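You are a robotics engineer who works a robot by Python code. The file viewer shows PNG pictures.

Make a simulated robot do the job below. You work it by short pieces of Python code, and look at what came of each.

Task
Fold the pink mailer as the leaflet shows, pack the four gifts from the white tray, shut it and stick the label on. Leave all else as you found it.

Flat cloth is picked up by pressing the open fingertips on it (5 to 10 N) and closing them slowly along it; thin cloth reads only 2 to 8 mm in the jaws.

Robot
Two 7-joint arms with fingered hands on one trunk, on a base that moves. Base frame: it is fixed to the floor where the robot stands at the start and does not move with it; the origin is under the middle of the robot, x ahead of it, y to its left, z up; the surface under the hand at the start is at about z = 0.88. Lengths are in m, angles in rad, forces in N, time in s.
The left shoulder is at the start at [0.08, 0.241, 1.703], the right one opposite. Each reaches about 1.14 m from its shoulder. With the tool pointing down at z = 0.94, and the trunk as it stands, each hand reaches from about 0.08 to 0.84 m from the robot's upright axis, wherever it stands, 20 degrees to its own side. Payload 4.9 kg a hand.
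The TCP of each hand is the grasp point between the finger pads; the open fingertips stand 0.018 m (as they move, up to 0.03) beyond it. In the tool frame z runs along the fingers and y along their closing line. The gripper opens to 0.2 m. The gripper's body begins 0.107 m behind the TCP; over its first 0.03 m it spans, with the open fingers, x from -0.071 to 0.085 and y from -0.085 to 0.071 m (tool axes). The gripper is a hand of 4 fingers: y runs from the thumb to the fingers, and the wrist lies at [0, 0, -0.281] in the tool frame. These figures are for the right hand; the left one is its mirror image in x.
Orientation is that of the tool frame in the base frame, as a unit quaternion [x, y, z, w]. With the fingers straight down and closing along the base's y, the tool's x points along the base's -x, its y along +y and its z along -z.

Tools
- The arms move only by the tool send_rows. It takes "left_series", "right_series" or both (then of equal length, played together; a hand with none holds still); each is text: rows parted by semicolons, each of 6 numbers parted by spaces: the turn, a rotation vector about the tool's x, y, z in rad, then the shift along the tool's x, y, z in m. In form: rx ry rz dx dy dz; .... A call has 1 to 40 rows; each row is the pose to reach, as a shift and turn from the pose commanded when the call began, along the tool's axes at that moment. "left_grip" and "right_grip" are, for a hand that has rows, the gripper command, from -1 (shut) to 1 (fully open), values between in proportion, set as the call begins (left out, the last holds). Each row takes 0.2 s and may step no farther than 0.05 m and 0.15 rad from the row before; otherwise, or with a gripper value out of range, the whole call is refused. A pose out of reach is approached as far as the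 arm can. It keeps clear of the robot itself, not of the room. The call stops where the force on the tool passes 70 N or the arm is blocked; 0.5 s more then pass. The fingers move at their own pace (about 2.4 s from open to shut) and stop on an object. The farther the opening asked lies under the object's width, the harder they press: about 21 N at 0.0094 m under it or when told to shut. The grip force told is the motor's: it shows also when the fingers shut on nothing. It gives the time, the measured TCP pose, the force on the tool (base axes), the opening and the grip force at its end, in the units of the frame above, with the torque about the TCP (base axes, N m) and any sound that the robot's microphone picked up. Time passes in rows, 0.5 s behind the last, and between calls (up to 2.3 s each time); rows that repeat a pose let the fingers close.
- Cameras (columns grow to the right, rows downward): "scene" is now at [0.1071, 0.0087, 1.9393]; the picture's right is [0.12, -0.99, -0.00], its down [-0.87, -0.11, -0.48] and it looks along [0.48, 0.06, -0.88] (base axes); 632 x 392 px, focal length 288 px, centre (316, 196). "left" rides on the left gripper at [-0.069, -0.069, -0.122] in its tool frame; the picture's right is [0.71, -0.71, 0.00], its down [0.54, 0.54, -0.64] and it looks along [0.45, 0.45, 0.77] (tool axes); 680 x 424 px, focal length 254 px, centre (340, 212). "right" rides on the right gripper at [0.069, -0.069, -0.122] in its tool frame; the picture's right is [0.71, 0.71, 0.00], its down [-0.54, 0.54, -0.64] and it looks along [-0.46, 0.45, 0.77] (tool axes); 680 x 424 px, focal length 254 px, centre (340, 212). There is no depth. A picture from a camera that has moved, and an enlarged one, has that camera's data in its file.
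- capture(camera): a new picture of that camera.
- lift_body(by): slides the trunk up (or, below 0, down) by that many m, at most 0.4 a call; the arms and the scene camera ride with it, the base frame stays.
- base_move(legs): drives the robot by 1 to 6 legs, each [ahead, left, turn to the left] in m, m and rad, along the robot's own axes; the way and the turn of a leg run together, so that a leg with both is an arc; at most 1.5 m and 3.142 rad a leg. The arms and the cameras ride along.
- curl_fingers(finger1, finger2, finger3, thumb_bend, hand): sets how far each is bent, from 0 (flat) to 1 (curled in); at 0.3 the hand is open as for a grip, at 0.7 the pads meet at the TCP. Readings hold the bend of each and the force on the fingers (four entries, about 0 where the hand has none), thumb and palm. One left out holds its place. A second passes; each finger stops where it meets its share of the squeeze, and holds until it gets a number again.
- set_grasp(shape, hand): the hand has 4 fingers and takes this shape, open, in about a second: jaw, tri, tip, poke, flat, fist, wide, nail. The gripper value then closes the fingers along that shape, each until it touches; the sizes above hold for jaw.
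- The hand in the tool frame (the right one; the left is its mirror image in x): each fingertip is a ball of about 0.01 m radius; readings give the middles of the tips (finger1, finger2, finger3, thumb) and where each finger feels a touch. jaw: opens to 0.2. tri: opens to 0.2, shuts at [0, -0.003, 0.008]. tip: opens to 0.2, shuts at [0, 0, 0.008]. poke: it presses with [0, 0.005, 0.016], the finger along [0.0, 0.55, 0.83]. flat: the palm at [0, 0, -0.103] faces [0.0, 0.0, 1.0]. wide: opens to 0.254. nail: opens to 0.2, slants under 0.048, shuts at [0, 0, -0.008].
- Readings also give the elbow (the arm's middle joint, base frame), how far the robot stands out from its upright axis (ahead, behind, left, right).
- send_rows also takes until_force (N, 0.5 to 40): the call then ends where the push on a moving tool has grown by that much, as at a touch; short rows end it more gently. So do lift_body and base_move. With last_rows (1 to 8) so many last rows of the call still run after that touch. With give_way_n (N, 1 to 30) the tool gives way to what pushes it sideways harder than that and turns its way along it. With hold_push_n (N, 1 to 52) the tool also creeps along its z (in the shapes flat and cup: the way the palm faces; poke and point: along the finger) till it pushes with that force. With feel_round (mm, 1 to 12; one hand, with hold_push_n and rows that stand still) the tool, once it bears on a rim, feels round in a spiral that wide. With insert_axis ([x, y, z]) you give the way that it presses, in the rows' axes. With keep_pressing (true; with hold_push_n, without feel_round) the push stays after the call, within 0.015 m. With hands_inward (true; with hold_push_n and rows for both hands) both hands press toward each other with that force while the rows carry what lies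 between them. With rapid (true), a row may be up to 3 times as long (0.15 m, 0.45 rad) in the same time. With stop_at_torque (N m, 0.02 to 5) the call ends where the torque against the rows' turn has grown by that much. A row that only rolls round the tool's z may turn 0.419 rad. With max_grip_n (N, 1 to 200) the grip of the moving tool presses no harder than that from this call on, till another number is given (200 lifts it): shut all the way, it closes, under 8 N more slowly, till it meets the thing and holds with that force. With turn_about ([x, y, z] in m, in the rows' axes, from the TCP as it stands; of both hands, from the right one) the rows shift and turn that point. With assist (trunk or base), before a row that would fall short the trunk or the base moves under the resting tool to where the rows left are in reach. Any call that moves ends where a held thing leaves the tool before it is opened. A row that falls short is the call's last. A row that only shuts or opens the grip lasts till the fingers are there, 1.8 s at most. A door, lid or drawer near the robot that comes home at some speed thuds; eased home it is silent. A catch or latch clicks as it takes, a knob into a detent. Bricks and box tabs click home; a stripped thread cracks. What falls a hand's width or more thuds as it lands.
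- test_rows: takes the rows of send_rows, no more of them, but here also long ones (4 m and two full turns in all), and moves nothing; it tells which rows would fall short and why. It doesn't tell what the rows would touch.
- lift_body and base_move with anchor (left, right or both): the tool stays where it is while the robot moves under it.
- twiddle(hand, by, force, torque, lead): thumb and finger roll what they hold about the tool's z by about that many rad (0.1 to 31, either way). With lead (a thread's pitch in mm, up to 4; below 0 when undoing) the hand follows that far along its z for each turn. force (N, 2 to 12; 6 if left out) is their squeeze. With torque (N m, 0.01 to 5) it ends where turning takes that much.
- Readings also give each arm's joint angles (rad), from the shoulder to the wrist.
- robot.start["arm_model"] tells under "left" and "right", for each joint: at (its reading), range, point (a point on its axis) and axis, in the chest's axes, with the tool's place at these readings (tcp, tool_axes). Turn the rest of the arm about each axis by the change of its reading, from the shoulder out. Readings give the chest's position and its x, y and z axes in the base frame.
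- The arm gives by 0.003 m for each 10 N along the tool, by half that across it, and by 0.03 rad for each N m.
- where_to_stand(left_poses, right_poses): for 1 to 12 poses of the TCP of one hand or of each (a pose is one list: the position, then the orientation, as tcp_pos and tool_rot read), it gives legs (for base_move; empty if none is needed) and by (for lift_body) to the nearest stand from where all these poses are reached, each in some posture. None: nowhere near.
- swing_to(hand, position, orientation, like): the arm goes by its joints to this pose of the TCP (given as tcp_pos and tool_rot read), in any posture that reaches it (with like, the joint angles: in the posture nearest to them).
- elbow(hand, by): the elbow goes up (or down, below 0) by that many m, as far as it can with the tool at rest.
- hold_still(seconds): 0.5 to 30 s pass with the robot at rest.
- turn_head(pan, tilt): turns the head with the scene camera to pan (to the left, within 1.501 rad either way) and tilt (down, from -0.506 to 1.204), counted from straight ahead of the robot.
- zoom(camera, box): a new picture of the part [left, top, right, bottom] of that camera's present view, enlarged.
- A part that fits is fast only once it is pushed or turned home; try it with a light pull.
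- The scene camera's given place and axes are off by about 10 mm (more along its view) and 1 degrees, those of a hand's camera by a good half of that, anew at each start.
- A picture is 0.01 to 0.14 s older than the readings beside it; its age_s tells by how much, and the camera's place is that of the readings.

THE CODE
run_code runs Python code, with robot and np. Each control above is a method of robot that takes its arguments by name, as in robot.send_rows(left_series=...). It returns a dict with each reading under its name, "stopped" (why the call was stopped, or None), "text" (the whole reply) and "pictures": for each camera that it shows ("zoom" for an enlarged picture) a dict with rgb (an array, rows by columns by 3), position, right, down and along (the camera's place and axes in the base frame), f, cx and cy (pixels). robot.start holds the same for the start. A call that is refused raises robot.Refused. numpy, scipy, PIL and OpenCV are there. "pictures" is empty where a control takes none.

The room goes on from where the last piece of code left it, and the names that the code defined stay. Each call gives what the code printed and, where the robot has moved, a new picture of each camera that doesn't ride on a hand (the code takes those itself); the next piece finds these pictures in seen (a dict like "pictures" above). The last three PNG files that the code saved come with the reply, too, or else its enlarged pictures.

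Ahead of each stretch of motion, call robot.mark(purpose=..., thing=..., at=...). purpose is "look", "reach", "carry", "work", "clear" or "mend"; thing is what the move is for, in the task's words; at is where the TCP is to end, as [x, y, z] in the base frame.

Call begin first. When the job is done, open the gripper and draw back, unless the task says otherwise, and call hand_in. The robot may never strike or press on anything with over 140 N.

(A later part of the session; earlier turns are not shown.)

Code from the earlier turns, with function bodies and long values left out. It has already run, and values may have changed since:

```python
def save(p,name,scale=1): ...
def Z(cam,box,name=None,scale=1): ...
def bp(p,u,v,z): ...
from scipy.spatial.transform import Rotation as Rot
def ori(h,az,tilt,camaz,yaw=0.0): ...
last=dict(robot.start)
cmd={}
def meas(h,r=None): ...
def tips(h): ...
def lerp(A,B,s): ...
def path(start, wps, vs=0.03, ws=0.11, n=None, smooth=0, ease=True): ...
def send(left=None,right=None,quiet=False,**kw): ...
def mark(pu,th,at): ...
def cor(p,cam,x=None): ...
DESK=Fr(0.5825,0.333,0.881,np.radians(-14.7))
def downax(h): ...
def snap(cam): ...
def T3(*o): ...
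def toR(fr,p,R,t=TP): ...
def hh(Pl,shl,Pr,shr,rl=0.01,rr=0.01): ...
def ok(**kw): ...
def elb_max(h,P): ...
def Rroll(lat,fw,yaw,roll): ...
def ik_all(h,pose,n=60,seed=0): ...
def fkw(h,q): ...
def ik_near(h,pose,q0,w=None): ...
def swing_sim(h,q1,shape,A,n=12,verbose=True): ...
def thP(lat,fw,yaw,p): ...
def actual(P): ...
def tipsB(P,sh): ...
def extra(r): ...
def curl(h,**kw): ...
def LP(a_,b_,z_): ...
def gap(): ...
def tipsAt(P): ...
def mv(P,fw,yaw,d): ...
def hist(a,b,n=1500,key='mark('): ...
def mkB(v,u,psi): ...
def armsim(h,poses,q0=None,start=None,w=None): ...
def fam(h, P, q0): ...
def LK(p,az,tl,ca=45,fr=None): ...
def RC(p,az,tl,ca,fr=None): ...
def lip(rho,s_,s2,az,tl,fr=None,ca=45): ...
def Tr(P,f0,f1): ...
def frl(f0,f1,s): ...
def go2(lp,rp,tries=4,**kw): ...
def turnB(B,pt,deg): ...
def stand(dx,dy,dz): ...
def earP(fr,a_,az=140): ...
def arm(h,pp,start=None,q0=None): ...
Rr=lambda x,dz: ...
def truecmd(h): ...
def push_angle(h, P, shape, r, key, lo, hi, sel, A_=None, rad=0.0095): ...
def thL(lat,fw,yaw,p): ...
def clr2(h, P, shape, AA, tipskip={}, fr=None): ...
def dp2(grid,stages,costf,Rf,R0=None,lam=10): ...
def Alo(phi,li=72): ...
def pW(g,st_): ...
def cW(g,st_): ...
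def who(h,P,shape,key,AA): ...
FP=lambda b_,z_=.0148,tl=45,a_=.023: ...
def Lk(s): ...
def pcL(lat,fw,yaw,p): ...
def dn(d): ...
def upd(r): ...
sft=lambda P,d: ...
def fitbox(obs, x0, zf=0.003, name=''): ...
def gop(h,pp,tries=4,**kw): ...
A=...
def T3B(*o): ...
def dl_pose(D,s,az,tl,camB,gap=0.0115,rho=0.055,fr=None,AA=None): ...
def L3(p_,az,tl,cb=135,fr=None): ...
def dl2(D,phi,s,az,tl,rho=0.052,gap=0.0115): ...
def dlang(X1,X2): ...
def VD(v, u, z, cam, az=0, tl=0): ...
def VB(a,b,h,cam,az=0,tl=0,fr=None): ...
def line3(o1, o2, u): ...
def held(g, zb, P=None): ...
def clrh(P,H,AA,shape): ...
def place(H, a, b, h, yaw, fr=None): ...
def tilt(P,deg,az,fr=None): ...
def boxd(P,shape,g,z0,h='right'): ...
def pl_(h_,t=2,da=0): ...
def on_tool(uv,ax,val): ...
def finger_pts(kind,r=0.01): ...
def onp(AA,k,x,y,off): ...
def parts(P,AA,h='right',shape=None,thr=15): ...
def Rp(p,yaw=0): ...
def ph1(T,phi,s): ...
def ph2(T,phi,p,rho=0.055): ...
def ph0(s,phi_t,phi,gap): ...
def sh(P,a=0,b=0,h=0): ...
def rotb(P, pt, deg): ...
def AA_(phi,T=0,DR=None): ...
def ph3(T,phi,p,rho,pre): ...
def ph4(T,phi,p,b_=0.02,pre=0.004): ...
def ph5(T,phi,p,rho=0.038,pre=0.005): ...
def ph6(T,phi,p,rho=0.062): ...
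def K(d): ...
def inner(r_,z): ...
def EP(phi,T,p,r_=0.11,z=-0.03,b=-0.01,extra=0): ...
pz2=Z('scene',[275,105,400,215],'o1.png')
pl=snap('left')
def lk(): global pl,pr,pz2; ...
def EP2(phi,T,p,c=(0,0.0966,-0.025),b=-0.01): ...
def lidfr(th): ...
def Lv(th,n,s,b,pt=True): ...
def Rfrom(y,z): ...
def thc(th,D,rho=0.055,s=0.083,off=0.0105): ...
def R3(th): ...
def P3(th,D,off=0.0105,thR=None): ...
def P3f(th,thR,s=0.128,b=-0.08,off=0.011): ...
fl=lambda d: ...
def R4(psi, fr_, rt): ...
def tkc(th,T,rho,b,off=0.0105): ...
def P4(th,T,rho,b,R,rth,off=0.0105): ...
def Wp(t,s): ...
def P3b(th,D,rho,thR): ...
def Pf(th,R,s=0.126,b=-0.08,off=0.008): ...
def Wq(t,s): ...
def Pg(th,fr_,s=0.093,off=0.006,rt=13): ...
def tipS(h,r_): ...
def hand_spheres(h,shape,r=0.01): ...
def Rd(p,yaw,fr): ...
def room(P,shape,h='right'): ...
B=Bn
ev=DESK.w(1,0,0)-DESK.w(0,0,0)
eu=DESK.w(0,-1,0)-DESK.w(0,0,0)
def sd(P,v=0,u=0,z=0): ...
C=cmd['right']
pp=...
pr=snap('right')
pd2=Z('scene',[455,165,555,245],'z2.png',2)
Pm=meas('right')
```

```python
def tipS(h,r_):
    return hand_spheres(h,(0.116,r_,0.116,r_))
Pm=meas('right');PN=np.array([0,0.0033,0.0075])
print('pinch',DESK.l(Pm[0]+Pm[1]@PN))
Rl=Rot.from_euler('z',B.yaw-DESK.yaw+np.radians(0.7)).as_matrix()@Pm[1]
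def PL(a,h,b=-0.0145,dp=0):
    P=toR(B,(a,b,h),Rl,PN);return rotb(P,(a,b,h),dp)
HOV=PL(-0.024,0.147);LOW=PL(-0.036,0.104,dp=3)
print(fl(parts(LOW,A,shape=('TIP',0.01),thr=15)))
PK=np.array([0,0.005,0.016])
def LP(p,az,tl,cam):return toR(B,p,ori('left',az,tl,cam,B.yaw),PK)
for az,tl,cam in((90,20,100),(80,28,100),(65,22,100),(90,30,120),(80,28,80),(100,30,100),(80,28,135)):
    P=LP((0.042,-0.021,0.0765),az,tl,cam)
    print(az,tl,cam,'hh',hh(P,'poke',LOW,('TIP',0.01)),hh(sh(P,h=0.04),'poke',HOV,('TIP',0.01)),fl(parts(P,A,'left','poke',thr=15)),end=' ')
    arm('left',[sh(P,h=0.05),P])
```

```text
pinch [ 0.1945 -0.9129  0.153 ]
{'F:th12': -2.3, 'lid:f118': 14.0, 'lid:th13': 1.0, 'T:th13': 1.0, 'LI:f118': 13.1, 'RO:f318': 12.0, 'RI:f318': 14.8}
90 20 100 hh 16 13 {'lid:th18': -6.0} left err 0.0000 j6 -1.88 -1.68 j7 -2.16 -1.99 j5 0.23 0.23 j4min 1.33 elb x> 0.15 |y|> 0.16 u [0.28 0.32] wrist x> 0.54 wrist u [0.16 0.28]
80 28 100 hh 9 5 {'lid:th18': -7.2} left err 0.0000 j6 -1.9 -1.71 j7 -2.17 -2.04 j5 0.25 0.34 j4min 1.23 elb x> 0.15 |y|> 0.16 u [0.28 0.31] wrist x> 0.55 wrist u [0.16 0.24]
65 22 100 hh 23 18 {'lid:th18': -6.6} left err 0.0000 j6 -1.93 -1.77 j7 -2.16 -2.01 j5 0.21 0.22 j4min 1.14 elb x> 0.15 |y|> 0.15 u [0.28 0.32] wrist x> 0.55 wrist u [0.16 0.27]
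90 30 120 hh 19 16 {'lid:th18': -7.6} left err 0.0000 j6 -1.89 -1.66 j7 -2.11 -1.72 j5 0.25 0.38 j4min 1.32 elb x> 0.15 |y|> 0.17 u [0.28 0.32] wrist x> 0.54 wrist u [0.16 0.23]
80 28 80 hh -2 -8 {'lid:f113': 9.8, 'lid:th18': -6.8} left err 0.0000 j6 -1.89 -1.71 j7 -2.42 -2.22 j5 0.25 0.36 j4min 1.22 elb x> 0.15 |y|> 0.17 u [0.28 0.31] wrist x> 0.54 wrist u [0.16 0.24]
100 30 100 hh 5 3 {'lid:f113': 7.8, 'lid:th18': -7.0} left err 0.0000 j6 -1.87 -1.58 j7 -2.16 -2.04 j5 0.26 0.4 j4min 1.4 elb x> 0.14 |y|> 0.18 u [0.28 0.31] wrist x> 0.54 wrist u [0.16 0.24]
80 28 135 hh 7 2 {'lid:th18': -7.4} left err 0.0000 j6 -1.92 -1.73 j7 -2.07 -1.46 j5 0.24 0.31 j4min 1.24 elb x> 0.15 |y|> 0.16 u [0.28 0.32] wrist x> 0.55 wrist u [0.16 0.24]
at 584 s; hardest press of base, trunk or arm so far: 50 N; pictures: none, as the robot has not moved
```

```python
LOW=PL(-0.035,0.107,dp=5);print(fl(parts(LOW,A,shape=('TIP',0.01),thr=15)))
res=[]
for az in(50,65,80,95):
 for tl in(8,15,22,30):
  for cam in(100,110,120,130):
    P=LP((0.044,-0.021,0.0765),az,tl,cam)
    res.append((min(hh(P,'poke',LOW,('TIP',0.01)),hh(sh(P,h=0.03),'poke',HOV,('TIP',0.01)),hh(sh(P,h=0.03),'poke',LOW,('TIP',0.01))),az,tl,cam))
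res.sort(reverse=True)
for x in res[:10]:
    P=LP((0.044,-0.021,0.0765),*x[1:]);print(x,fl(parts(P,A,'left','poke',thr=15)),end=' ');arm('left',[sh(P,h=0.04),P])
```

```text
{'F:th12': 2.3, 'lid:th13': 5.2, 'T:th13': 5.2, 'LI:f118': 14.8}
(27, 50, 30, 110) {'B:th15': 14.2, 'lid:th18': -7.7} left err 0.0000 j6 -1.99 -1.81 j7 -2.14 -1.88 j5 0.2 0.22 j4min 0.84 elb x> 0.16 |y|> 0.15 u [0.28 0.31] wrist x> 0.56 wrist u [0.16 0.24]
(27, 50, 15, 100) {'lid:th18': -5.8} left err 0.0000 j6 -1.93 -1.79 j7 -2.16 -1.96 j5 0.09 0.2 j4min 1.11 elb x> 0.15 |y|> 0.14 u [0.29 0.33] wrist x> 0.55 wrist u [0.17 0.31]
(25, 50, 22, 110) {'lid:th18': -6.6} left err 0.0000 j6 -1.96 -1.81 j7 -2.14 -1.84 j5 0.14 0.21 j4min 1.0 elb x> 0.16 |y|> 0.14 u [0.29 0.32] wrist x> 0.55 wrist u [0.16 0.27]
(24, 65, 22, 110) {'lid:th18': -6.7} left err 0.0000 j6 -1.92 -1.77 j7 -2.14 -1.84 j5 0.2 0.22 j4min 1.13 elb x> 0.15 |y|> 0.15 u [0.28 0.32] wrist x> 0.55 wrist u [0.16 0.27]
(23, 65, 8, 100) {'lid:th18': -5.0} left err 0.0000 j6 -1.9 -1.75 j7 -2.15 -1.93 j5 0.03 0.19 j4min 1.23 elb x> 0.15 |y|> 0.14 u [0.29 0.34] wrist x> 0.54 wrist u [0.17 0.33]
(23, 50, 30, 120) {'lid:th18': -7.5} left err 0.0000 j6 -1.99 -1.81 j7 -2.12 -1.72 j5 0.18 0.21 j4min 0.85 elb x> 0.16 |y|> 0.14 u [0.28 0.31] wrist x> 0.56 wrist u [0.16 0.24]
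(23, 50, 8, 100) {'lid:th18': -5.0} left err 0.0000 j6 -1.91 -1.77 j7 -2.15 -1.93 j5 0.01 0.19 j4min 1.19 elb x> 0.15 |y|> 0.13 u [0.29 0.34] wrist x> 0.54 wrist u [0.17 0.34]
(22, 80, 22, 110) {'lid:th18': -6.6} left err 0.0000 j6 -1.89 -1.72 j7 -2.14 -1.84 j5 0.23 0.24 j4min 1.26 elb x> 0.15 |y|> 0.16 u [0.28 0.32] wrist x> 0.54 wrist u [0.16 0.26]
(22, 80, 8, 100) {'lid:th18': -4.9} left err 0.0000 j6 -1.89 -1.73 j7 -2.15 -1.93 j5 0.04 0.2 j4min 1.28 elb x> 0.15 |y|> 0.14 u [0.29 0.34] wrist x> 0.54 wrist u [0.17 0.33]
(22, 65, 15, 100) {'lid:th18': -5.7} left err 0.0000 j6 -1.91 -1.76 j7 -2.16 -1.97 j5 0.12 0.21 j4min 1.19 elb x> 0.15 |y|> 0.14 u [0.28 0.33] wrist x> 0.55 wrist u [0.17 0.3 ]
at 584 s; hardest press of base, trunk or arm so far: 50 N; pictures: none, as the robot has not moved
```

```python
LOW=PL(-0.035,0.109,dp=5)
LPR=LP((0.044,-0.021,0.0765),75,22,110);LH=sh(LPR,h=0.075,a=0.004,b=0.008)
cmd['left']=truecmd('left');C=cmd['right']
Wm=(lerp(C,HOV,0.5)[0]+np.array([0.01,0,0.008]),lerp(C,HOV,0.5)[1])
rp=path(C,[Wm,HOV],vs=0.033,smooth=2);n=len(rp)
lp=path(cmd['left'],[sh(lerp(cmd['left'],LH,0.5),h=0.012),LH],n=n-5,smooth=2);lp+=[lp[-1]]*5
print(n,min(hh(a_,'poke',b_,('TIP',0.01)) for a_,b_ in zip(lp,rp)),[fl(parts(a_,A,'left','poke',thr=25)) for a_ in lp[::3]])
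print([round(float(DESK.l(P[0]+P[1]@np.array([0.012,-0.0145,0.105]))[2]),3) for P in rp])
arm('right',rp);arm('left',lp);print(ok(left=lp,right=rp))
```

```text
18 18 [{}, {}, {}, {}, {'shelf': 34.0}, {'shelf': 34.0}]
[0.097, 0.097, 0.098, 0.099, 0.1, 0.1, 0.101, 0.102, 0.102, 0.101, 0.1, 0.099, 0.098, 0.097, 0.096, 0.095, 0.094, 0.093]
right err 0.0000 j6 -1.12 -0.53 j7 0.61 1.28 j5 -1.11 -0.4 j4min 1.72 elb x> -0.05 |y|> 0.23 u [0.75 0.84] wrist x> 0.36 wrist u [0.39 0.81]
left err 0.0000 j6 -1.97 -1.9 j7 -2.14 -1.84 j5 0.21 0.23 j4min 1.36 elb x> 0.16 |y|> 0.15 u [0.28 0.32] wrist x> 0.55 wrist u [0.16 0.25]
every row is in reach
at 584 s; hardest press of base, trunk or arm so far: 50 N; pictures: scene
```

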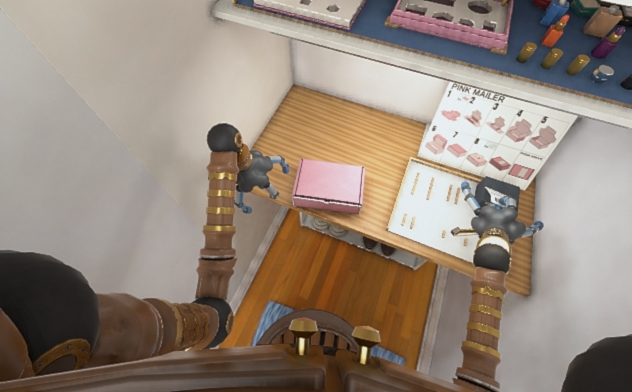

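```python
LPR=LP((0.044,-0.021,0.0765),82,22,110);LH=sh(LPR,h=0.062,a=0.006,b=0.004)
HOV=PL(-0.024,0.149)
Wm=(lerp(C,HOV,0.6)[0]+np.array([0.01,0,0.014]),lerp(C,HOV,0.6)[1])
rp=path(C,[Wm,HOV],vs=0.033,smooth=2);n=len(rp)
lp=path(cmd['left'],[sh(lerp(cmd['left'],LH,0.5),h=0.008),LH],n=n-5,smooth=2);lp+=[lp[-1]]*5
print(min(hh(a_,'poke',b_,('TIP',0.01)) for a_,b_ in zip(lp,rp)));arm('left',lp)
r=upd(robot.set_grasp(shape='poke',hand='left'));print(r['time'],last['left_fingertips'])
r=go2(lp,rp)
print(last['left_fingertips'],last['right_fingertips'],last['right_touch'])
lk()
save(pz2,'o1.png',2);save(pr,'o2.png',2);save(pl,'o3.png',2)
```

```text
0
left err 0.0000 j6 -1.93 -1.84 j7 -2.14 -1.84 j5 0.22 0.24 j4min 1.38 elb x> 0.15 |y|> 0.15 u [0.28 0.32] wrist x> 0.55 wrist u [0.16 0.26]
585.8 [[-0.0325, 0.0005, -0.0346], [0.0007, 0.0313, -0.0383], [0.0319, -0.0002, -0.0345], [-0.0005, 0.0009, 0.0065]]
t 590.5 stopped: None
  | left joints allow a turn about the tool's z of: [1.222, -5.76]
  | right joints allow a turn about the tool's z of: [1.745, -4.189]
  | hardest press of base, trunk or arm so far: 50 N
  | stops so far: 3
  left tcp [0.6448, -0.0575, 1.0345] F [0.6, 0.2, -0.2] M [-0.01, 0.01, 0.04] w 0.0 ff [0.0, 0.0, 0.0, 0.1, 0.0, 0.1] q [-0.428, 0.469, 0.328, 1.405, 0.25, -1.852, -1.827] elb [0.2493, 0.0873, 1.2233] dcmd [0.3 1.2 0.5]
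  right tcp [0.5586, -0.0628, 1.0342] F [0.4, 1.0, 0.2] M [-0.04, 0.0, 0.0] w 0.0 ff [0.0, 8.2, 0.0, 0.1, 7.9, 0.0] q [-0.29, -0.105, -0.497, 1.744, -1.122, -1.126, 1.269] elb [0.0133, -0.2948, 1.1577] dcmd [-0.9 -0.1  2.7]
[[-0.0342, 0.0, -0.0393], [0.0001, 0.0339, -0.0381], [0.0336, 0.0003, -0.0374], [0.0008, -0.0003, 0.0081]] [[0.1155, -0.0011, 0.0063], [-0.0001, 0.0105, 0.0075], [-0.1157, 0.0007, 0.0063], [-0.0002, -0.0048, 0.0064]] [None, [0.0005, 0.0029, 0.0079], None, [-0.0002, 0.003, 0.0068]]
at 591 s; hardest press of base, trunk or arm so far: 50 N; pictures: scene, o1.png, o2.png, o3.png
```

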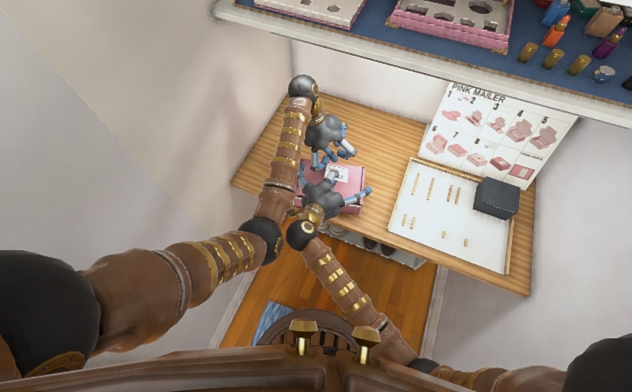

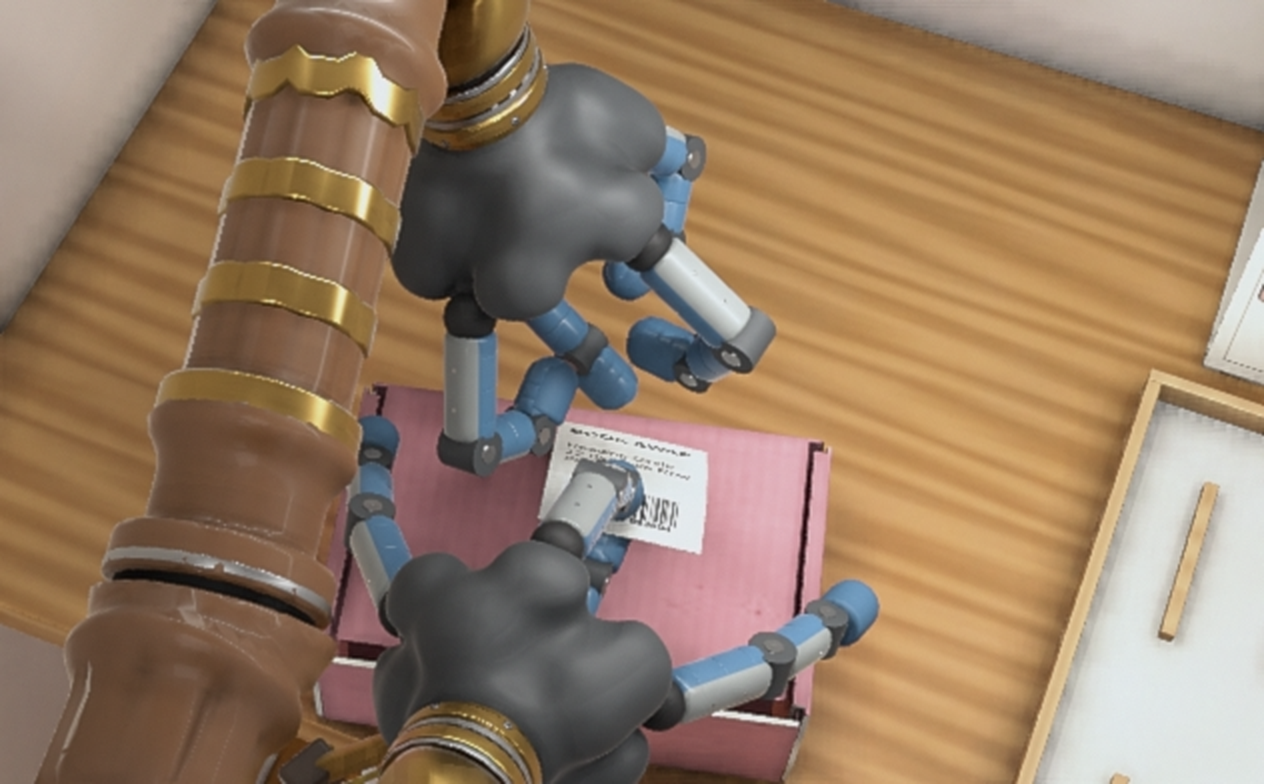

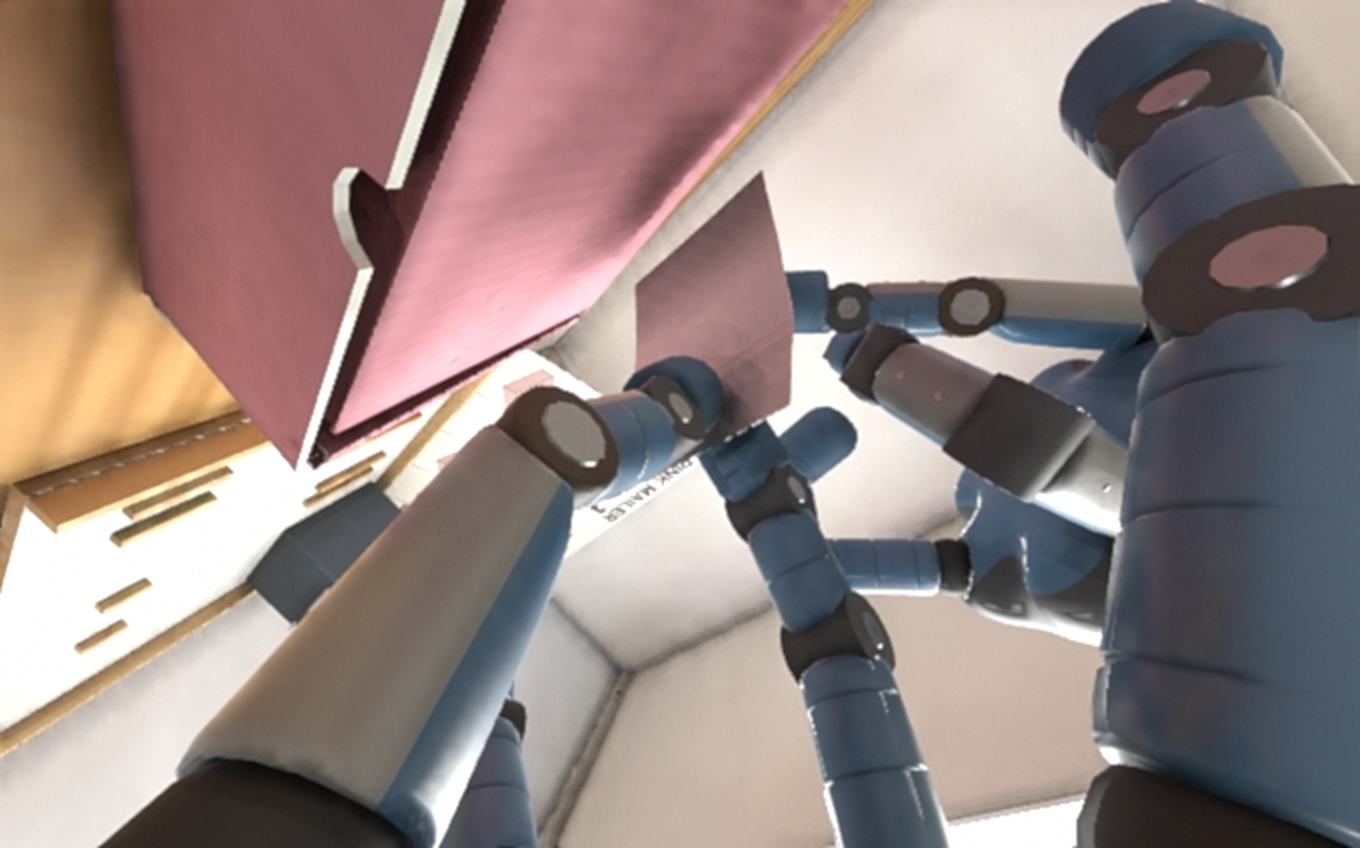

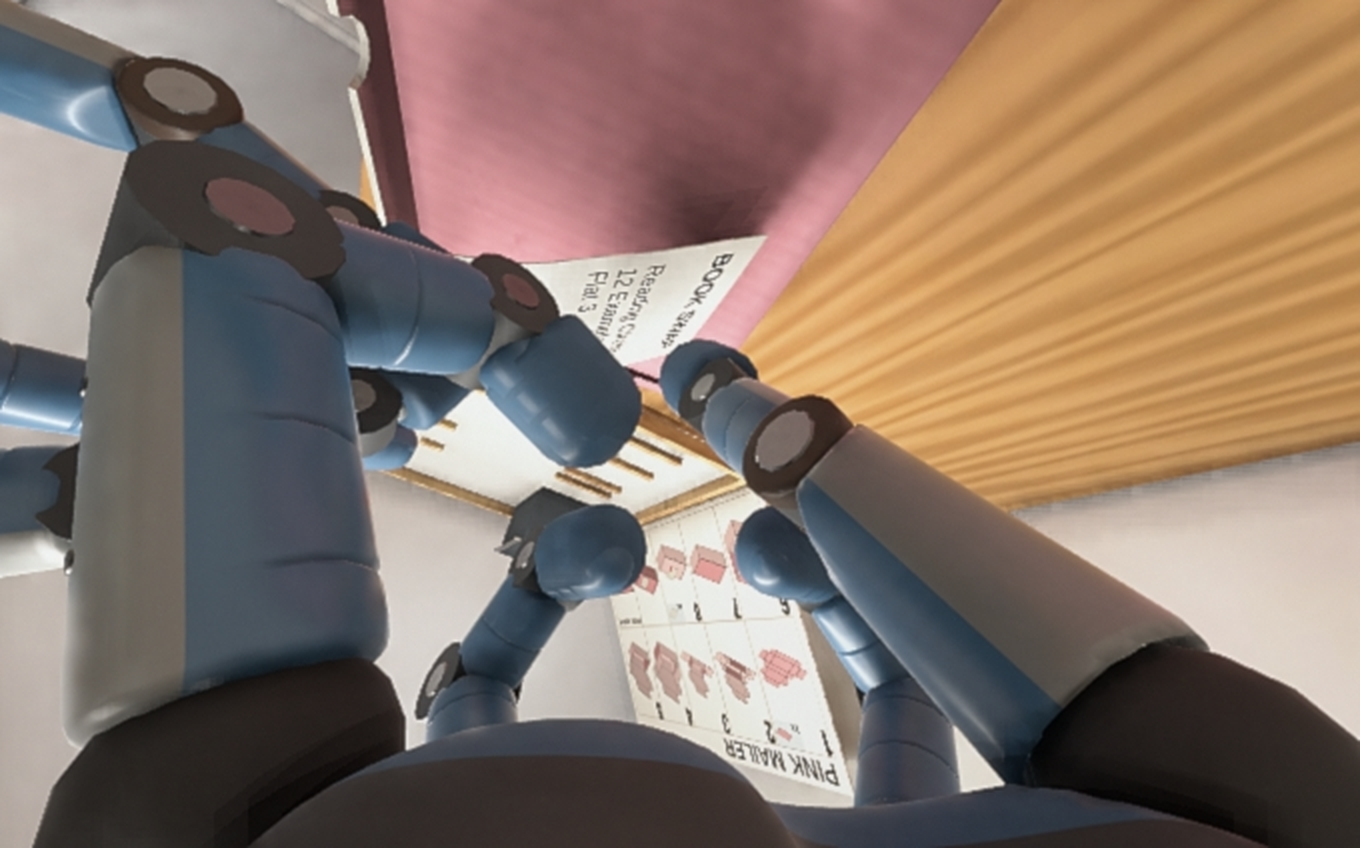

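```python
print([hh(a_,'poke',b_,('TIP',0.01)) for a_,b_ in zip(lp,rp)],hh(meas('left'),'poke',meas('right'),('TIP',0.01)))
print('FL',T3B((pz2,'scene',562,423),(pr,'right',763,173),(pl,'left',766,236)))
print('FR',T3B((pz2,'scene',706,449),(pr,'right',637,287)))
print('NL',T3B((pz2,'scene',540,521),(pr,'right',790,404)))
print('pinch',B.l(meas('right')[0]+meas('right')[1]@PN),'poke',B.l(tips('left'))[3])
for hR,aR,dp,hL in((0.149,-0.024,0,0.062),(0.135,-0.024,0,0.055),(0.125,-0.027,1,0.045),(0.115,-0.032,3,0.03),(0.109,-0.035,5,0.015),(0.109,-0.035,5,0)):
    print(hR,hL,hh(sh(LPR,h=hL,a=0.006*hL/.062,b=0.004*hL/.062),'poke',PL(aR,hR,dp=dp),('TIP',0.01)))
```

```text
[498, 463, 419, 375, 331, 289, 243, 196, 150, 108, 71, 39, 31, 22, 0, 4, 15, 30] 28
FL (array([0.0577, 0.017 , 0.0989]), array([0.0008, 0.0007, 0.0003]))
FR (array([ 0.056 , -0.058 ,  0.0935]), array([0.0007, 0.0007]))
NL (array([-0.0381,  0.0173,  0.1573]), array([0.0008, 0.0008]))
pinch [-0.0249 -0.0146  0.1517] poke [ 0.0536 -0.0088  0.1445]
0.149 0.062 30
0.135 0.055 30
0.125 0.045 30
0.115 0.03 30
0.109 0.015 29
0.109 0 25
at 591 s; hardest press of base, trunk or arm so far: 50 N; pictures: none, as the robot has not moved
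```

```python
cmd['right']=truecmd('right') 
rp=[PL(a_,h_,dp=d_) for a_,h_,d_ in((-0.0225,0.145,0),(-0.021,0.137,0),(-0.0215,0.130,0),(-0.026,0.123,1),(-0.0305,0.116,3),(-0.0335,0.110,4.5),(-0.034,0.108,5))]
lp=[sh(LPR,h=x,a=0.006*x/.062,b=0.004*x/.062) for x in(0.060,0.055,0.048,0.040,0.032,0.024,0.018)]
mark('carry','label',rp[-1][0])
r=go2(lp,rp)
print(last['right_fingertips'],last['right_touch'],last['left_touch'])
print('pinch',B.l(meas('right')[0]+meas('right')[1]@PN),'poke',B.l(tips('left'))[3])
lk()
save(pz2,'o1.png',2);save(pr,'o2.png',2);save(pl,'o3.png',2)
```

```text
t 592.3 stopped: None
  | left joints allow a turn about the tool's z of: [1.222, -5.76]
  | right joints allow a turn about the tool's z of: [1.745, -4.189]
  | hardest press of base, trunk or arm so far: 50 N
  | stops so far: 3
  left tcp [0.6414, -0.0599, 0.9912] F [0.3, 0.9, -1.1] M [-0.03, 0.04, 0.02] w 0.0 ff [0.0, 0.0, 0.1, 0.0, 0.0, 0.0] q [-0.421, 0.45, 0.319, 1.326, 0.255, -1.761, -1.85] elb [0.2429, 0.0918, 1.2151] dcmd [1.2 1.5 1.2]
  right tcp [0.5505, -0.062, 0.9918] F [-0.4, 0.1, 0.1] M [0.02, 0.02, 0.01] w 0.0 ff [0.1, 8.3, 0.0, 0.1, 7.9, 0.1] q [-0.284, -0.103, -0.496, 1.691, -1.054, -1.122, 1.255] elb [0.0144, -0.2898, 1.156] dcmd [1.  0.5 0.6]
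[[0.1155, -0.0011, 0.0063], [-0.0001, 0.0105, 0.0075], [-0.1157, 0.0007, 0.0063], [-0.0002, -0.0048, 0.0064]] [None, [0.0008, 0.003, 0.0081], None, [-0.0011, 0.003, 0.0065]] [None, None, [0.089, -0.0041, 0.0197], None]
pinch [-0.033  -0.0139  0.1086] poke [ 0.0503 -0.0113  0.1012]
at 592 s; hardest press of base, trunk or arm so far: 50 N; pictures: scene, o1.png, o2.png, o3.png
```

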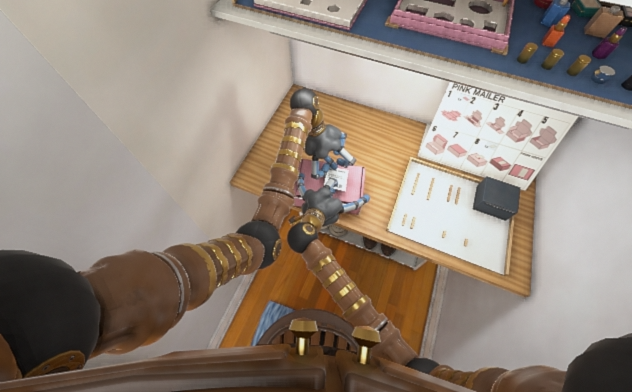

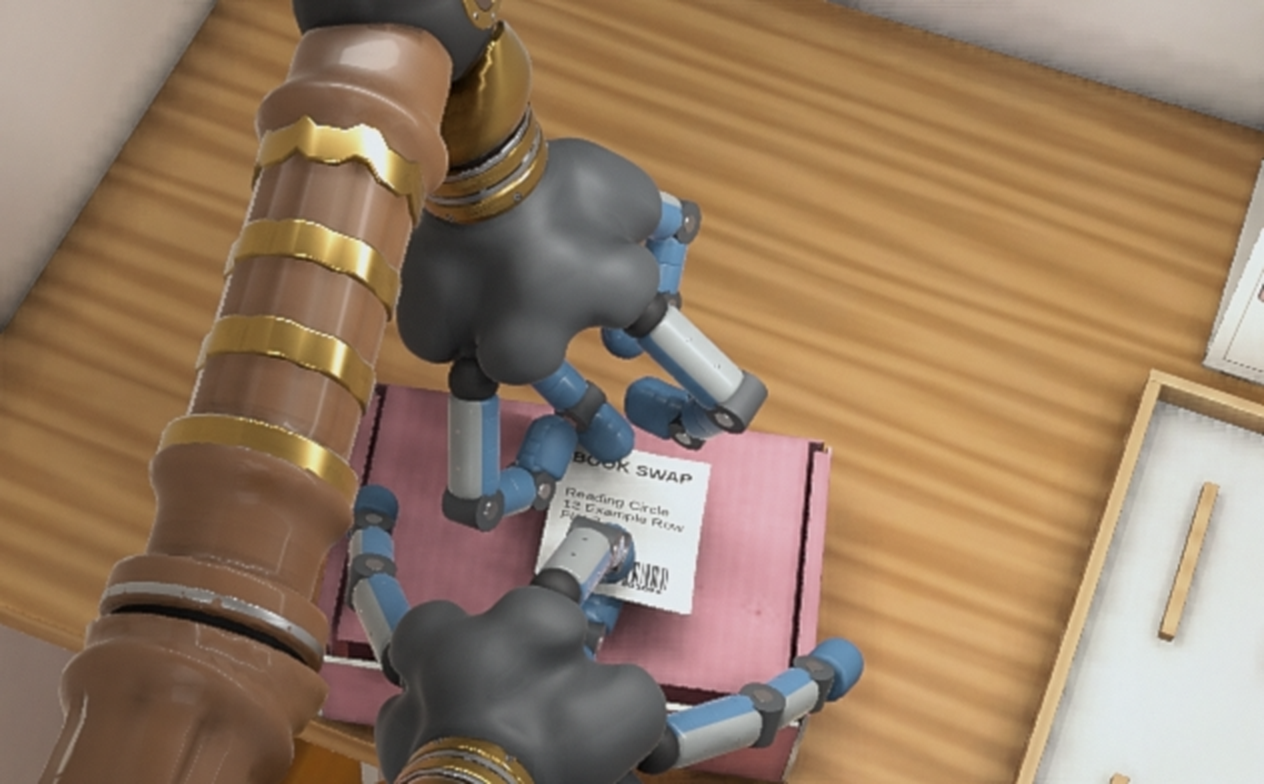

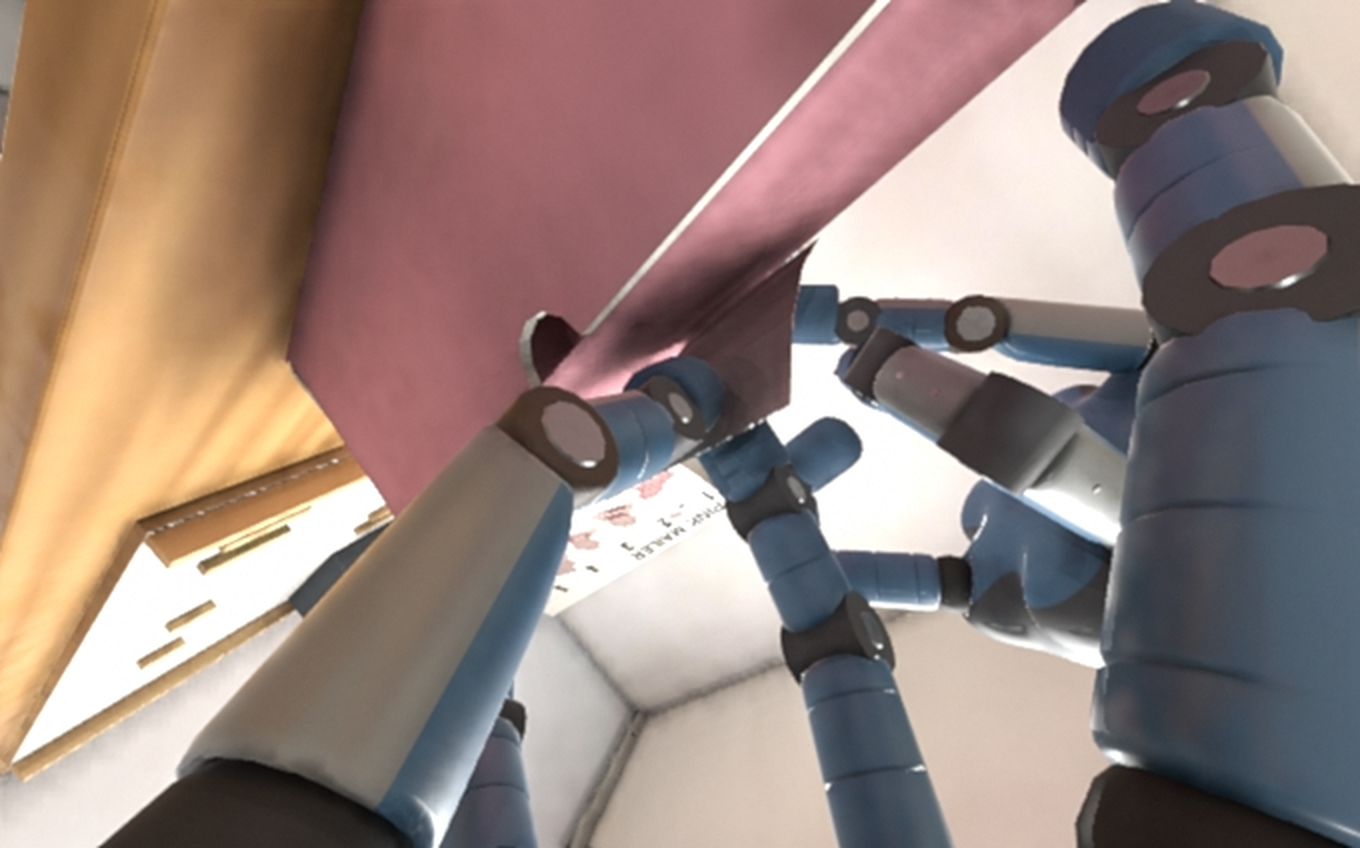

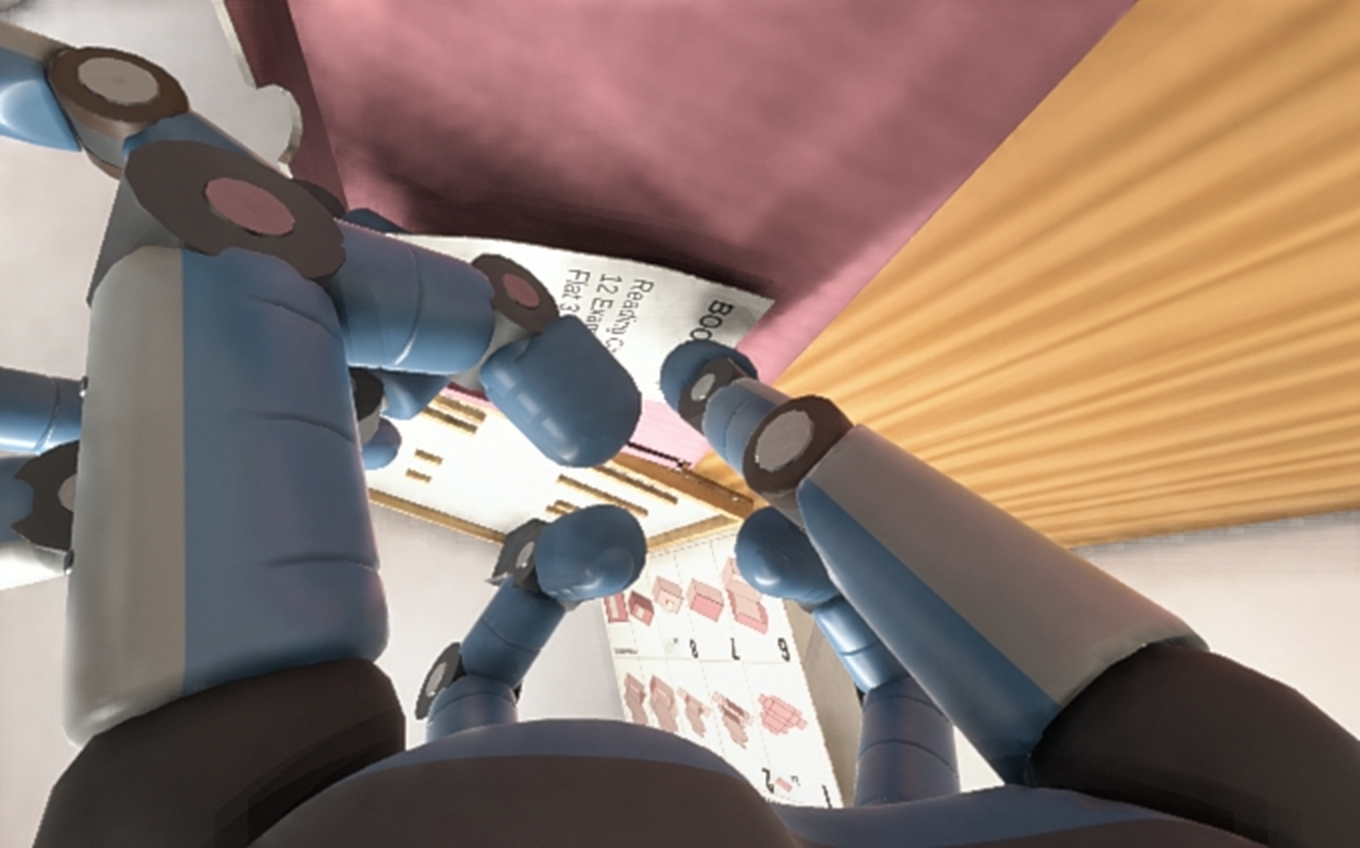

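```python
zl_=B.o[2]+0.0765
print('FR',B.l(bp(cor(pz2,'scene'),711/2,464/2,zl_)),'FL',B.l(bp(cor(pl,'left'),773/2,300/2,zl_)),T3B((pl,'left',773,300),(pr,'right',816,240)))
print('NR',B.l(bp(cor(pz2,'scene'),691/2,614/2,B.o[2]+0.113)))
print('lid back',[B.l(bp(cor(pl,'left'),u/2,v/2,zl_)) for u,v in((1135,0),(780,383))],B.l(bp(cor(pz2,'scene'),807/2,440/2,zl_)))
```

```text
FR [ 0.0594 -0.0617  0.0765] FL [0.0625 0.0111 0.0765] (array([0.061 , 0.0143, 0.0808]), array([0.0006, 0.0006]))
NR [-0.0511 -0.059   0.113 ]
lid back [array([0.0822, 0.1   , 0.0765]), array([ 0.0845, -0.0252,  0.0765])] [ 0.082  -0.1095  0.0765]
at 592 s; hardest press of base, trunk or arm so far: 50 N; pictures: none, as the robot has not moved
```

```python
TK=np.array([0.0008,-0.0003,0.0081]);RL=LPR[1]
def LQ(a,h,b=-0.021):return toR(B,(a,b,h),RL,TK)
print(hh(LQ(0.043,0.087),'poke',meas('right'),('TIP',0.01)))
mark('work','label (press it on)',LQ(0.043,0.087)[0])
r=send(left=[LQ(0.045,0.096,-0.017),LQ(0.043,0.091),LQ(0.043,0.0885)],quiet=True)
r=send(left=[cmd['left']]*8,hold_push_n=8,keep_pressing=True,insert_axis=downax('left'))
print(last['left_touch'],last['left_fingertips'],'poke',B.l(tips('left'))[3],last['right_force'],last['right_finger forces'])
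lk()
save(pz2,'o1.png',2);save(pr,'o2.png',2);save(pl,'o3.png',2)
```

```text
17
t 595.4 stopped: None
  | left joints allow a turn about the tool's z of: [1.222, -5.76]
  | hardest press of base, trunk or arm so far: 50 N
  | stops so far: 3
  left tcp [0.6347, -0.0695, 0.9768] F [-0.1, 2.6, 9.4] M [-0.03, 0.08, -0.04] w 0.0 ff [0.1, 0.0, 0.1, 0.0, 9.3, 0.0] q [-0.431, 0.436, 0.314, 1.309, 0.26, -1.726, -1.845] elb [0.2396, 0.0921, 1.2132] dcmd [0. 0. 0.]
[None, None, None, [-0.0065, 0.0016, 0.0182]] [[-0.0342, 0.0, -0.0393], [0.0001, 0.0339, -0.0381], [0.0336, 0.0003, -0.0374], [0.0004, 0.002, 0.0071]] poke [ 0.0425 -0.0224  0.0885] [-0.4, -0.5, -0.3] [0.0, 8.8, 0.1, 0.0, 8.6, 0.1]
at 595 s; hardest press of base, trunk or arm so far: 50 N; pictures: scene, o1.png, o2.png, o3.png
```

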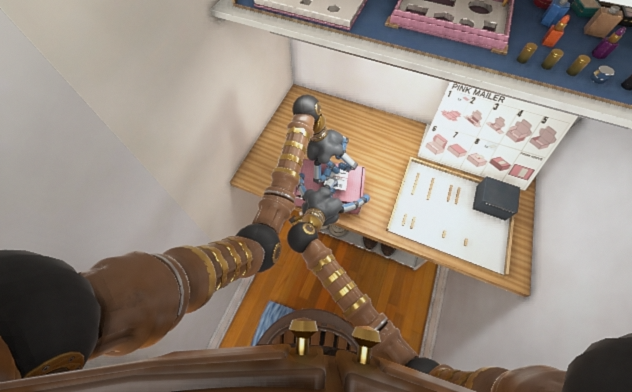

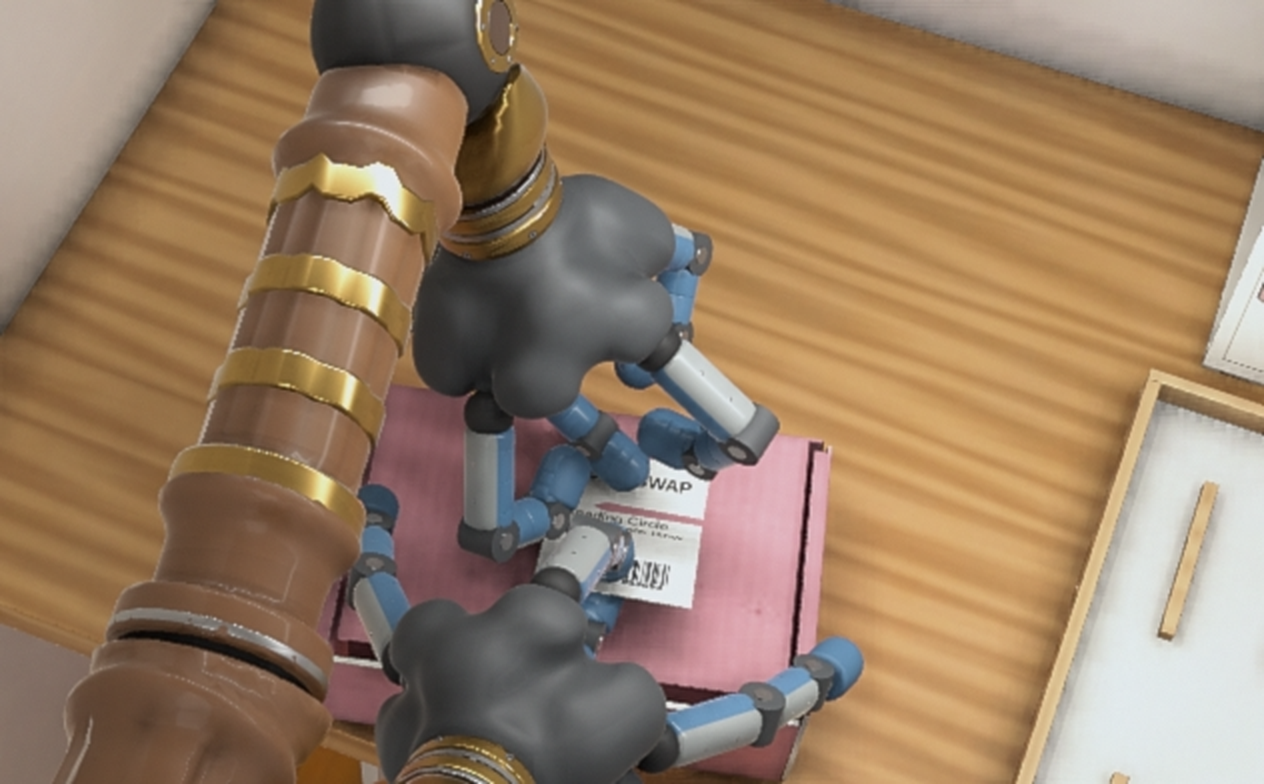

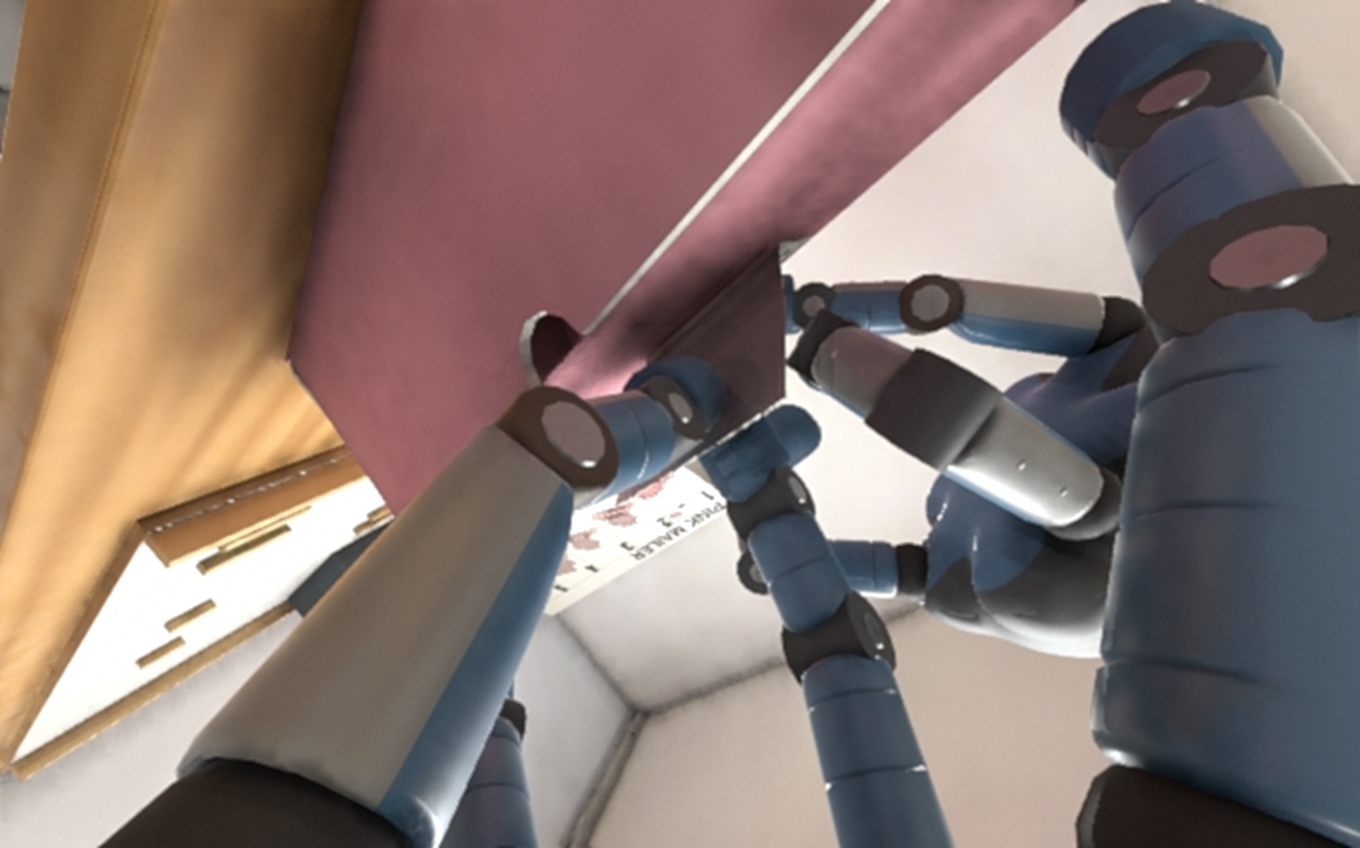

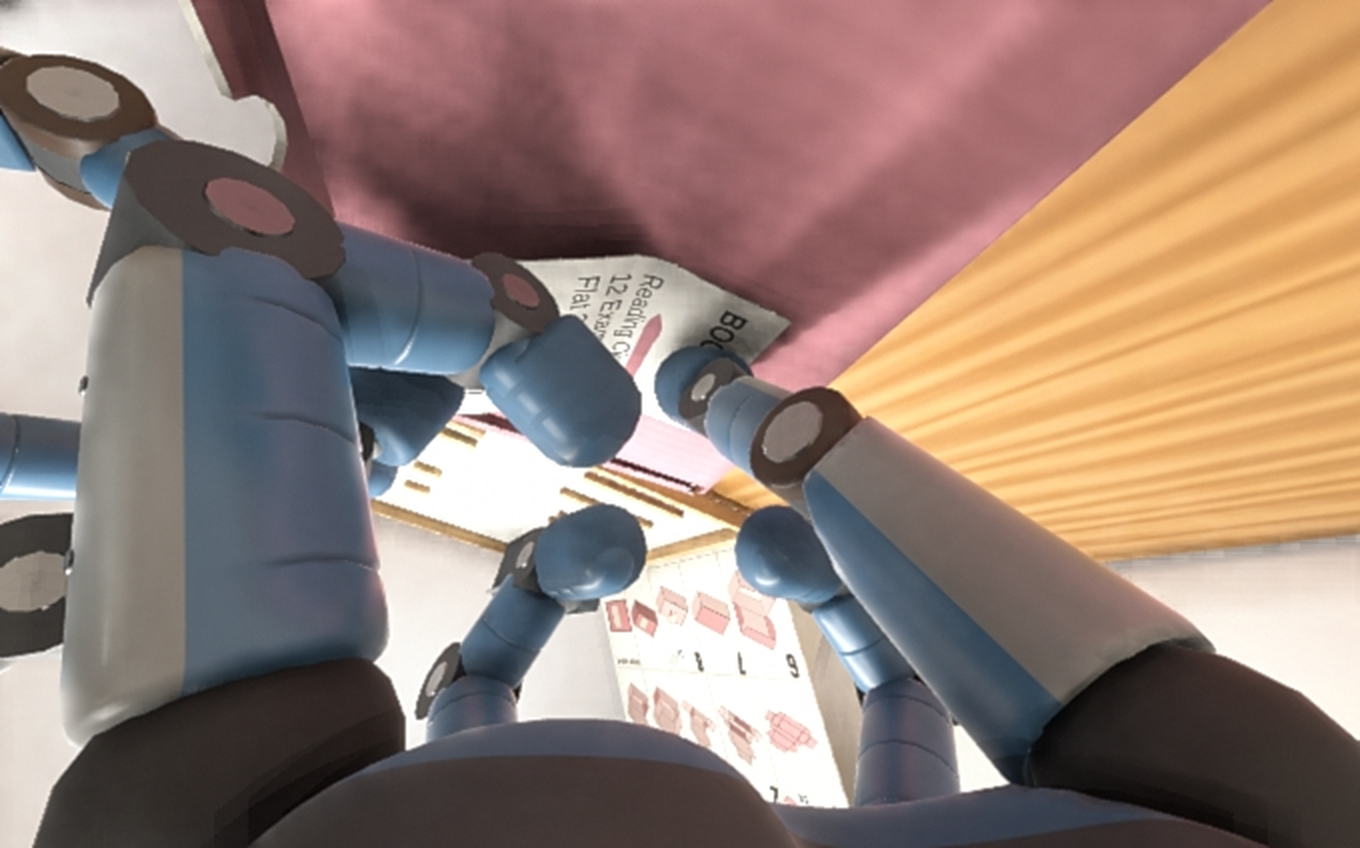

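```python
cmd['right']=truecmd('right');C=cmd['right']
pc=B.l(C[0]+C[1]@PN)
def out(a,h,dp=0,b=0):return sh(rotb(C,pc,dp),a=a,h=h,b=b)
rp=[out(0,0.002),out(-0.001,0.004),out(-0.004,0.005,1),out(-0.012,0.005,3),out(-0.024,0.004,6),out(-0.036,0.004,9),out(-0.045,0.008,12)]
for P in rp:print(fl(parts(P,A,shape=('TIP',0.018),thr=8)),hh(meas('left'),'poke',P,('TIP',0.018)))
arm('right',rp)
mark('clear','label',rp[-1][0])
r=send(right=rp,right_grip=-0.84)
print(last['right_fingertips'],last['right_touch'],B.l(tips('right'))[[1,3]],last['left_force'])
lk()
save(pz2,'o1.png',2);save(pr,'o2.png',2);save(pl,'o3.png',2)
```

```text
{'F:th12': -1.4, 'lid:th13': 1.8, 'T:th13': 1.8} 18
{'F:th12': 0.7, 'lid:th13': 4.0, 'T:th13': 4.0} 18
{'F:th12': 3.4, 'lid:th15': 6.5, 'T:th15': 6.5} 20
{'F:th13': 5.0} 23
{'F:th16': 6.9} 30
{} 38
{} 43
right err 0.0000 j6 -1.31 -1.21 j7 1.04 1.14 j5 -0.94 -0.83 j4min 1.76 elb x> 0.06 |y|> 0.23 u [0.75 0.75] wrist x> 0.35 wrist u [0.39 0.39]
t 597.3 stopped: None
  | right hand out of reach, approached as far as the arm can: row 7 (row 7: the arm would meet the other arm; short by 0.012 m and 0.07 rad)
  | right joints allow a turn about the tool's z of: [1.92, -4.014]
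  | hardest press of base, trunk or arm so far: 50 N
  | stops so far: 3
  right tcp [0.5171, -0.0633, 0.9969] F [0.2, 0.0, -0.3] M [0.01, 0.02, -0.01] w 0.0162 ff [0.1, 0.0, 0.1, 0.1, 1.0, 0.0] q [-0.286, -0.122, -0.508, 1.799, -0.897, -1.253, 1.093] elb [0.0084, -0.2937, 1.1572] dcmd [12.5 -1.6 -4.1]
[[0.146, 0.0002, -0.0132], [0.0004, 0.0178, 0.0077], [-0.1418, -0.0001, -0.0096], [0.0001, -0.0165, 0.0065]] [None, None, None, [-0.0012, -0.0088, 0.0045]] [[-0.0578 -0.0169  0.1241]
 [-0.079  -0.0138  0.0973]] [-1.9, -1.3, 8.8]
at 597 s; hardest press of base, trunk or arm so far: 50 N; pictures: scene, o1.png, o2.png, o3.png
```

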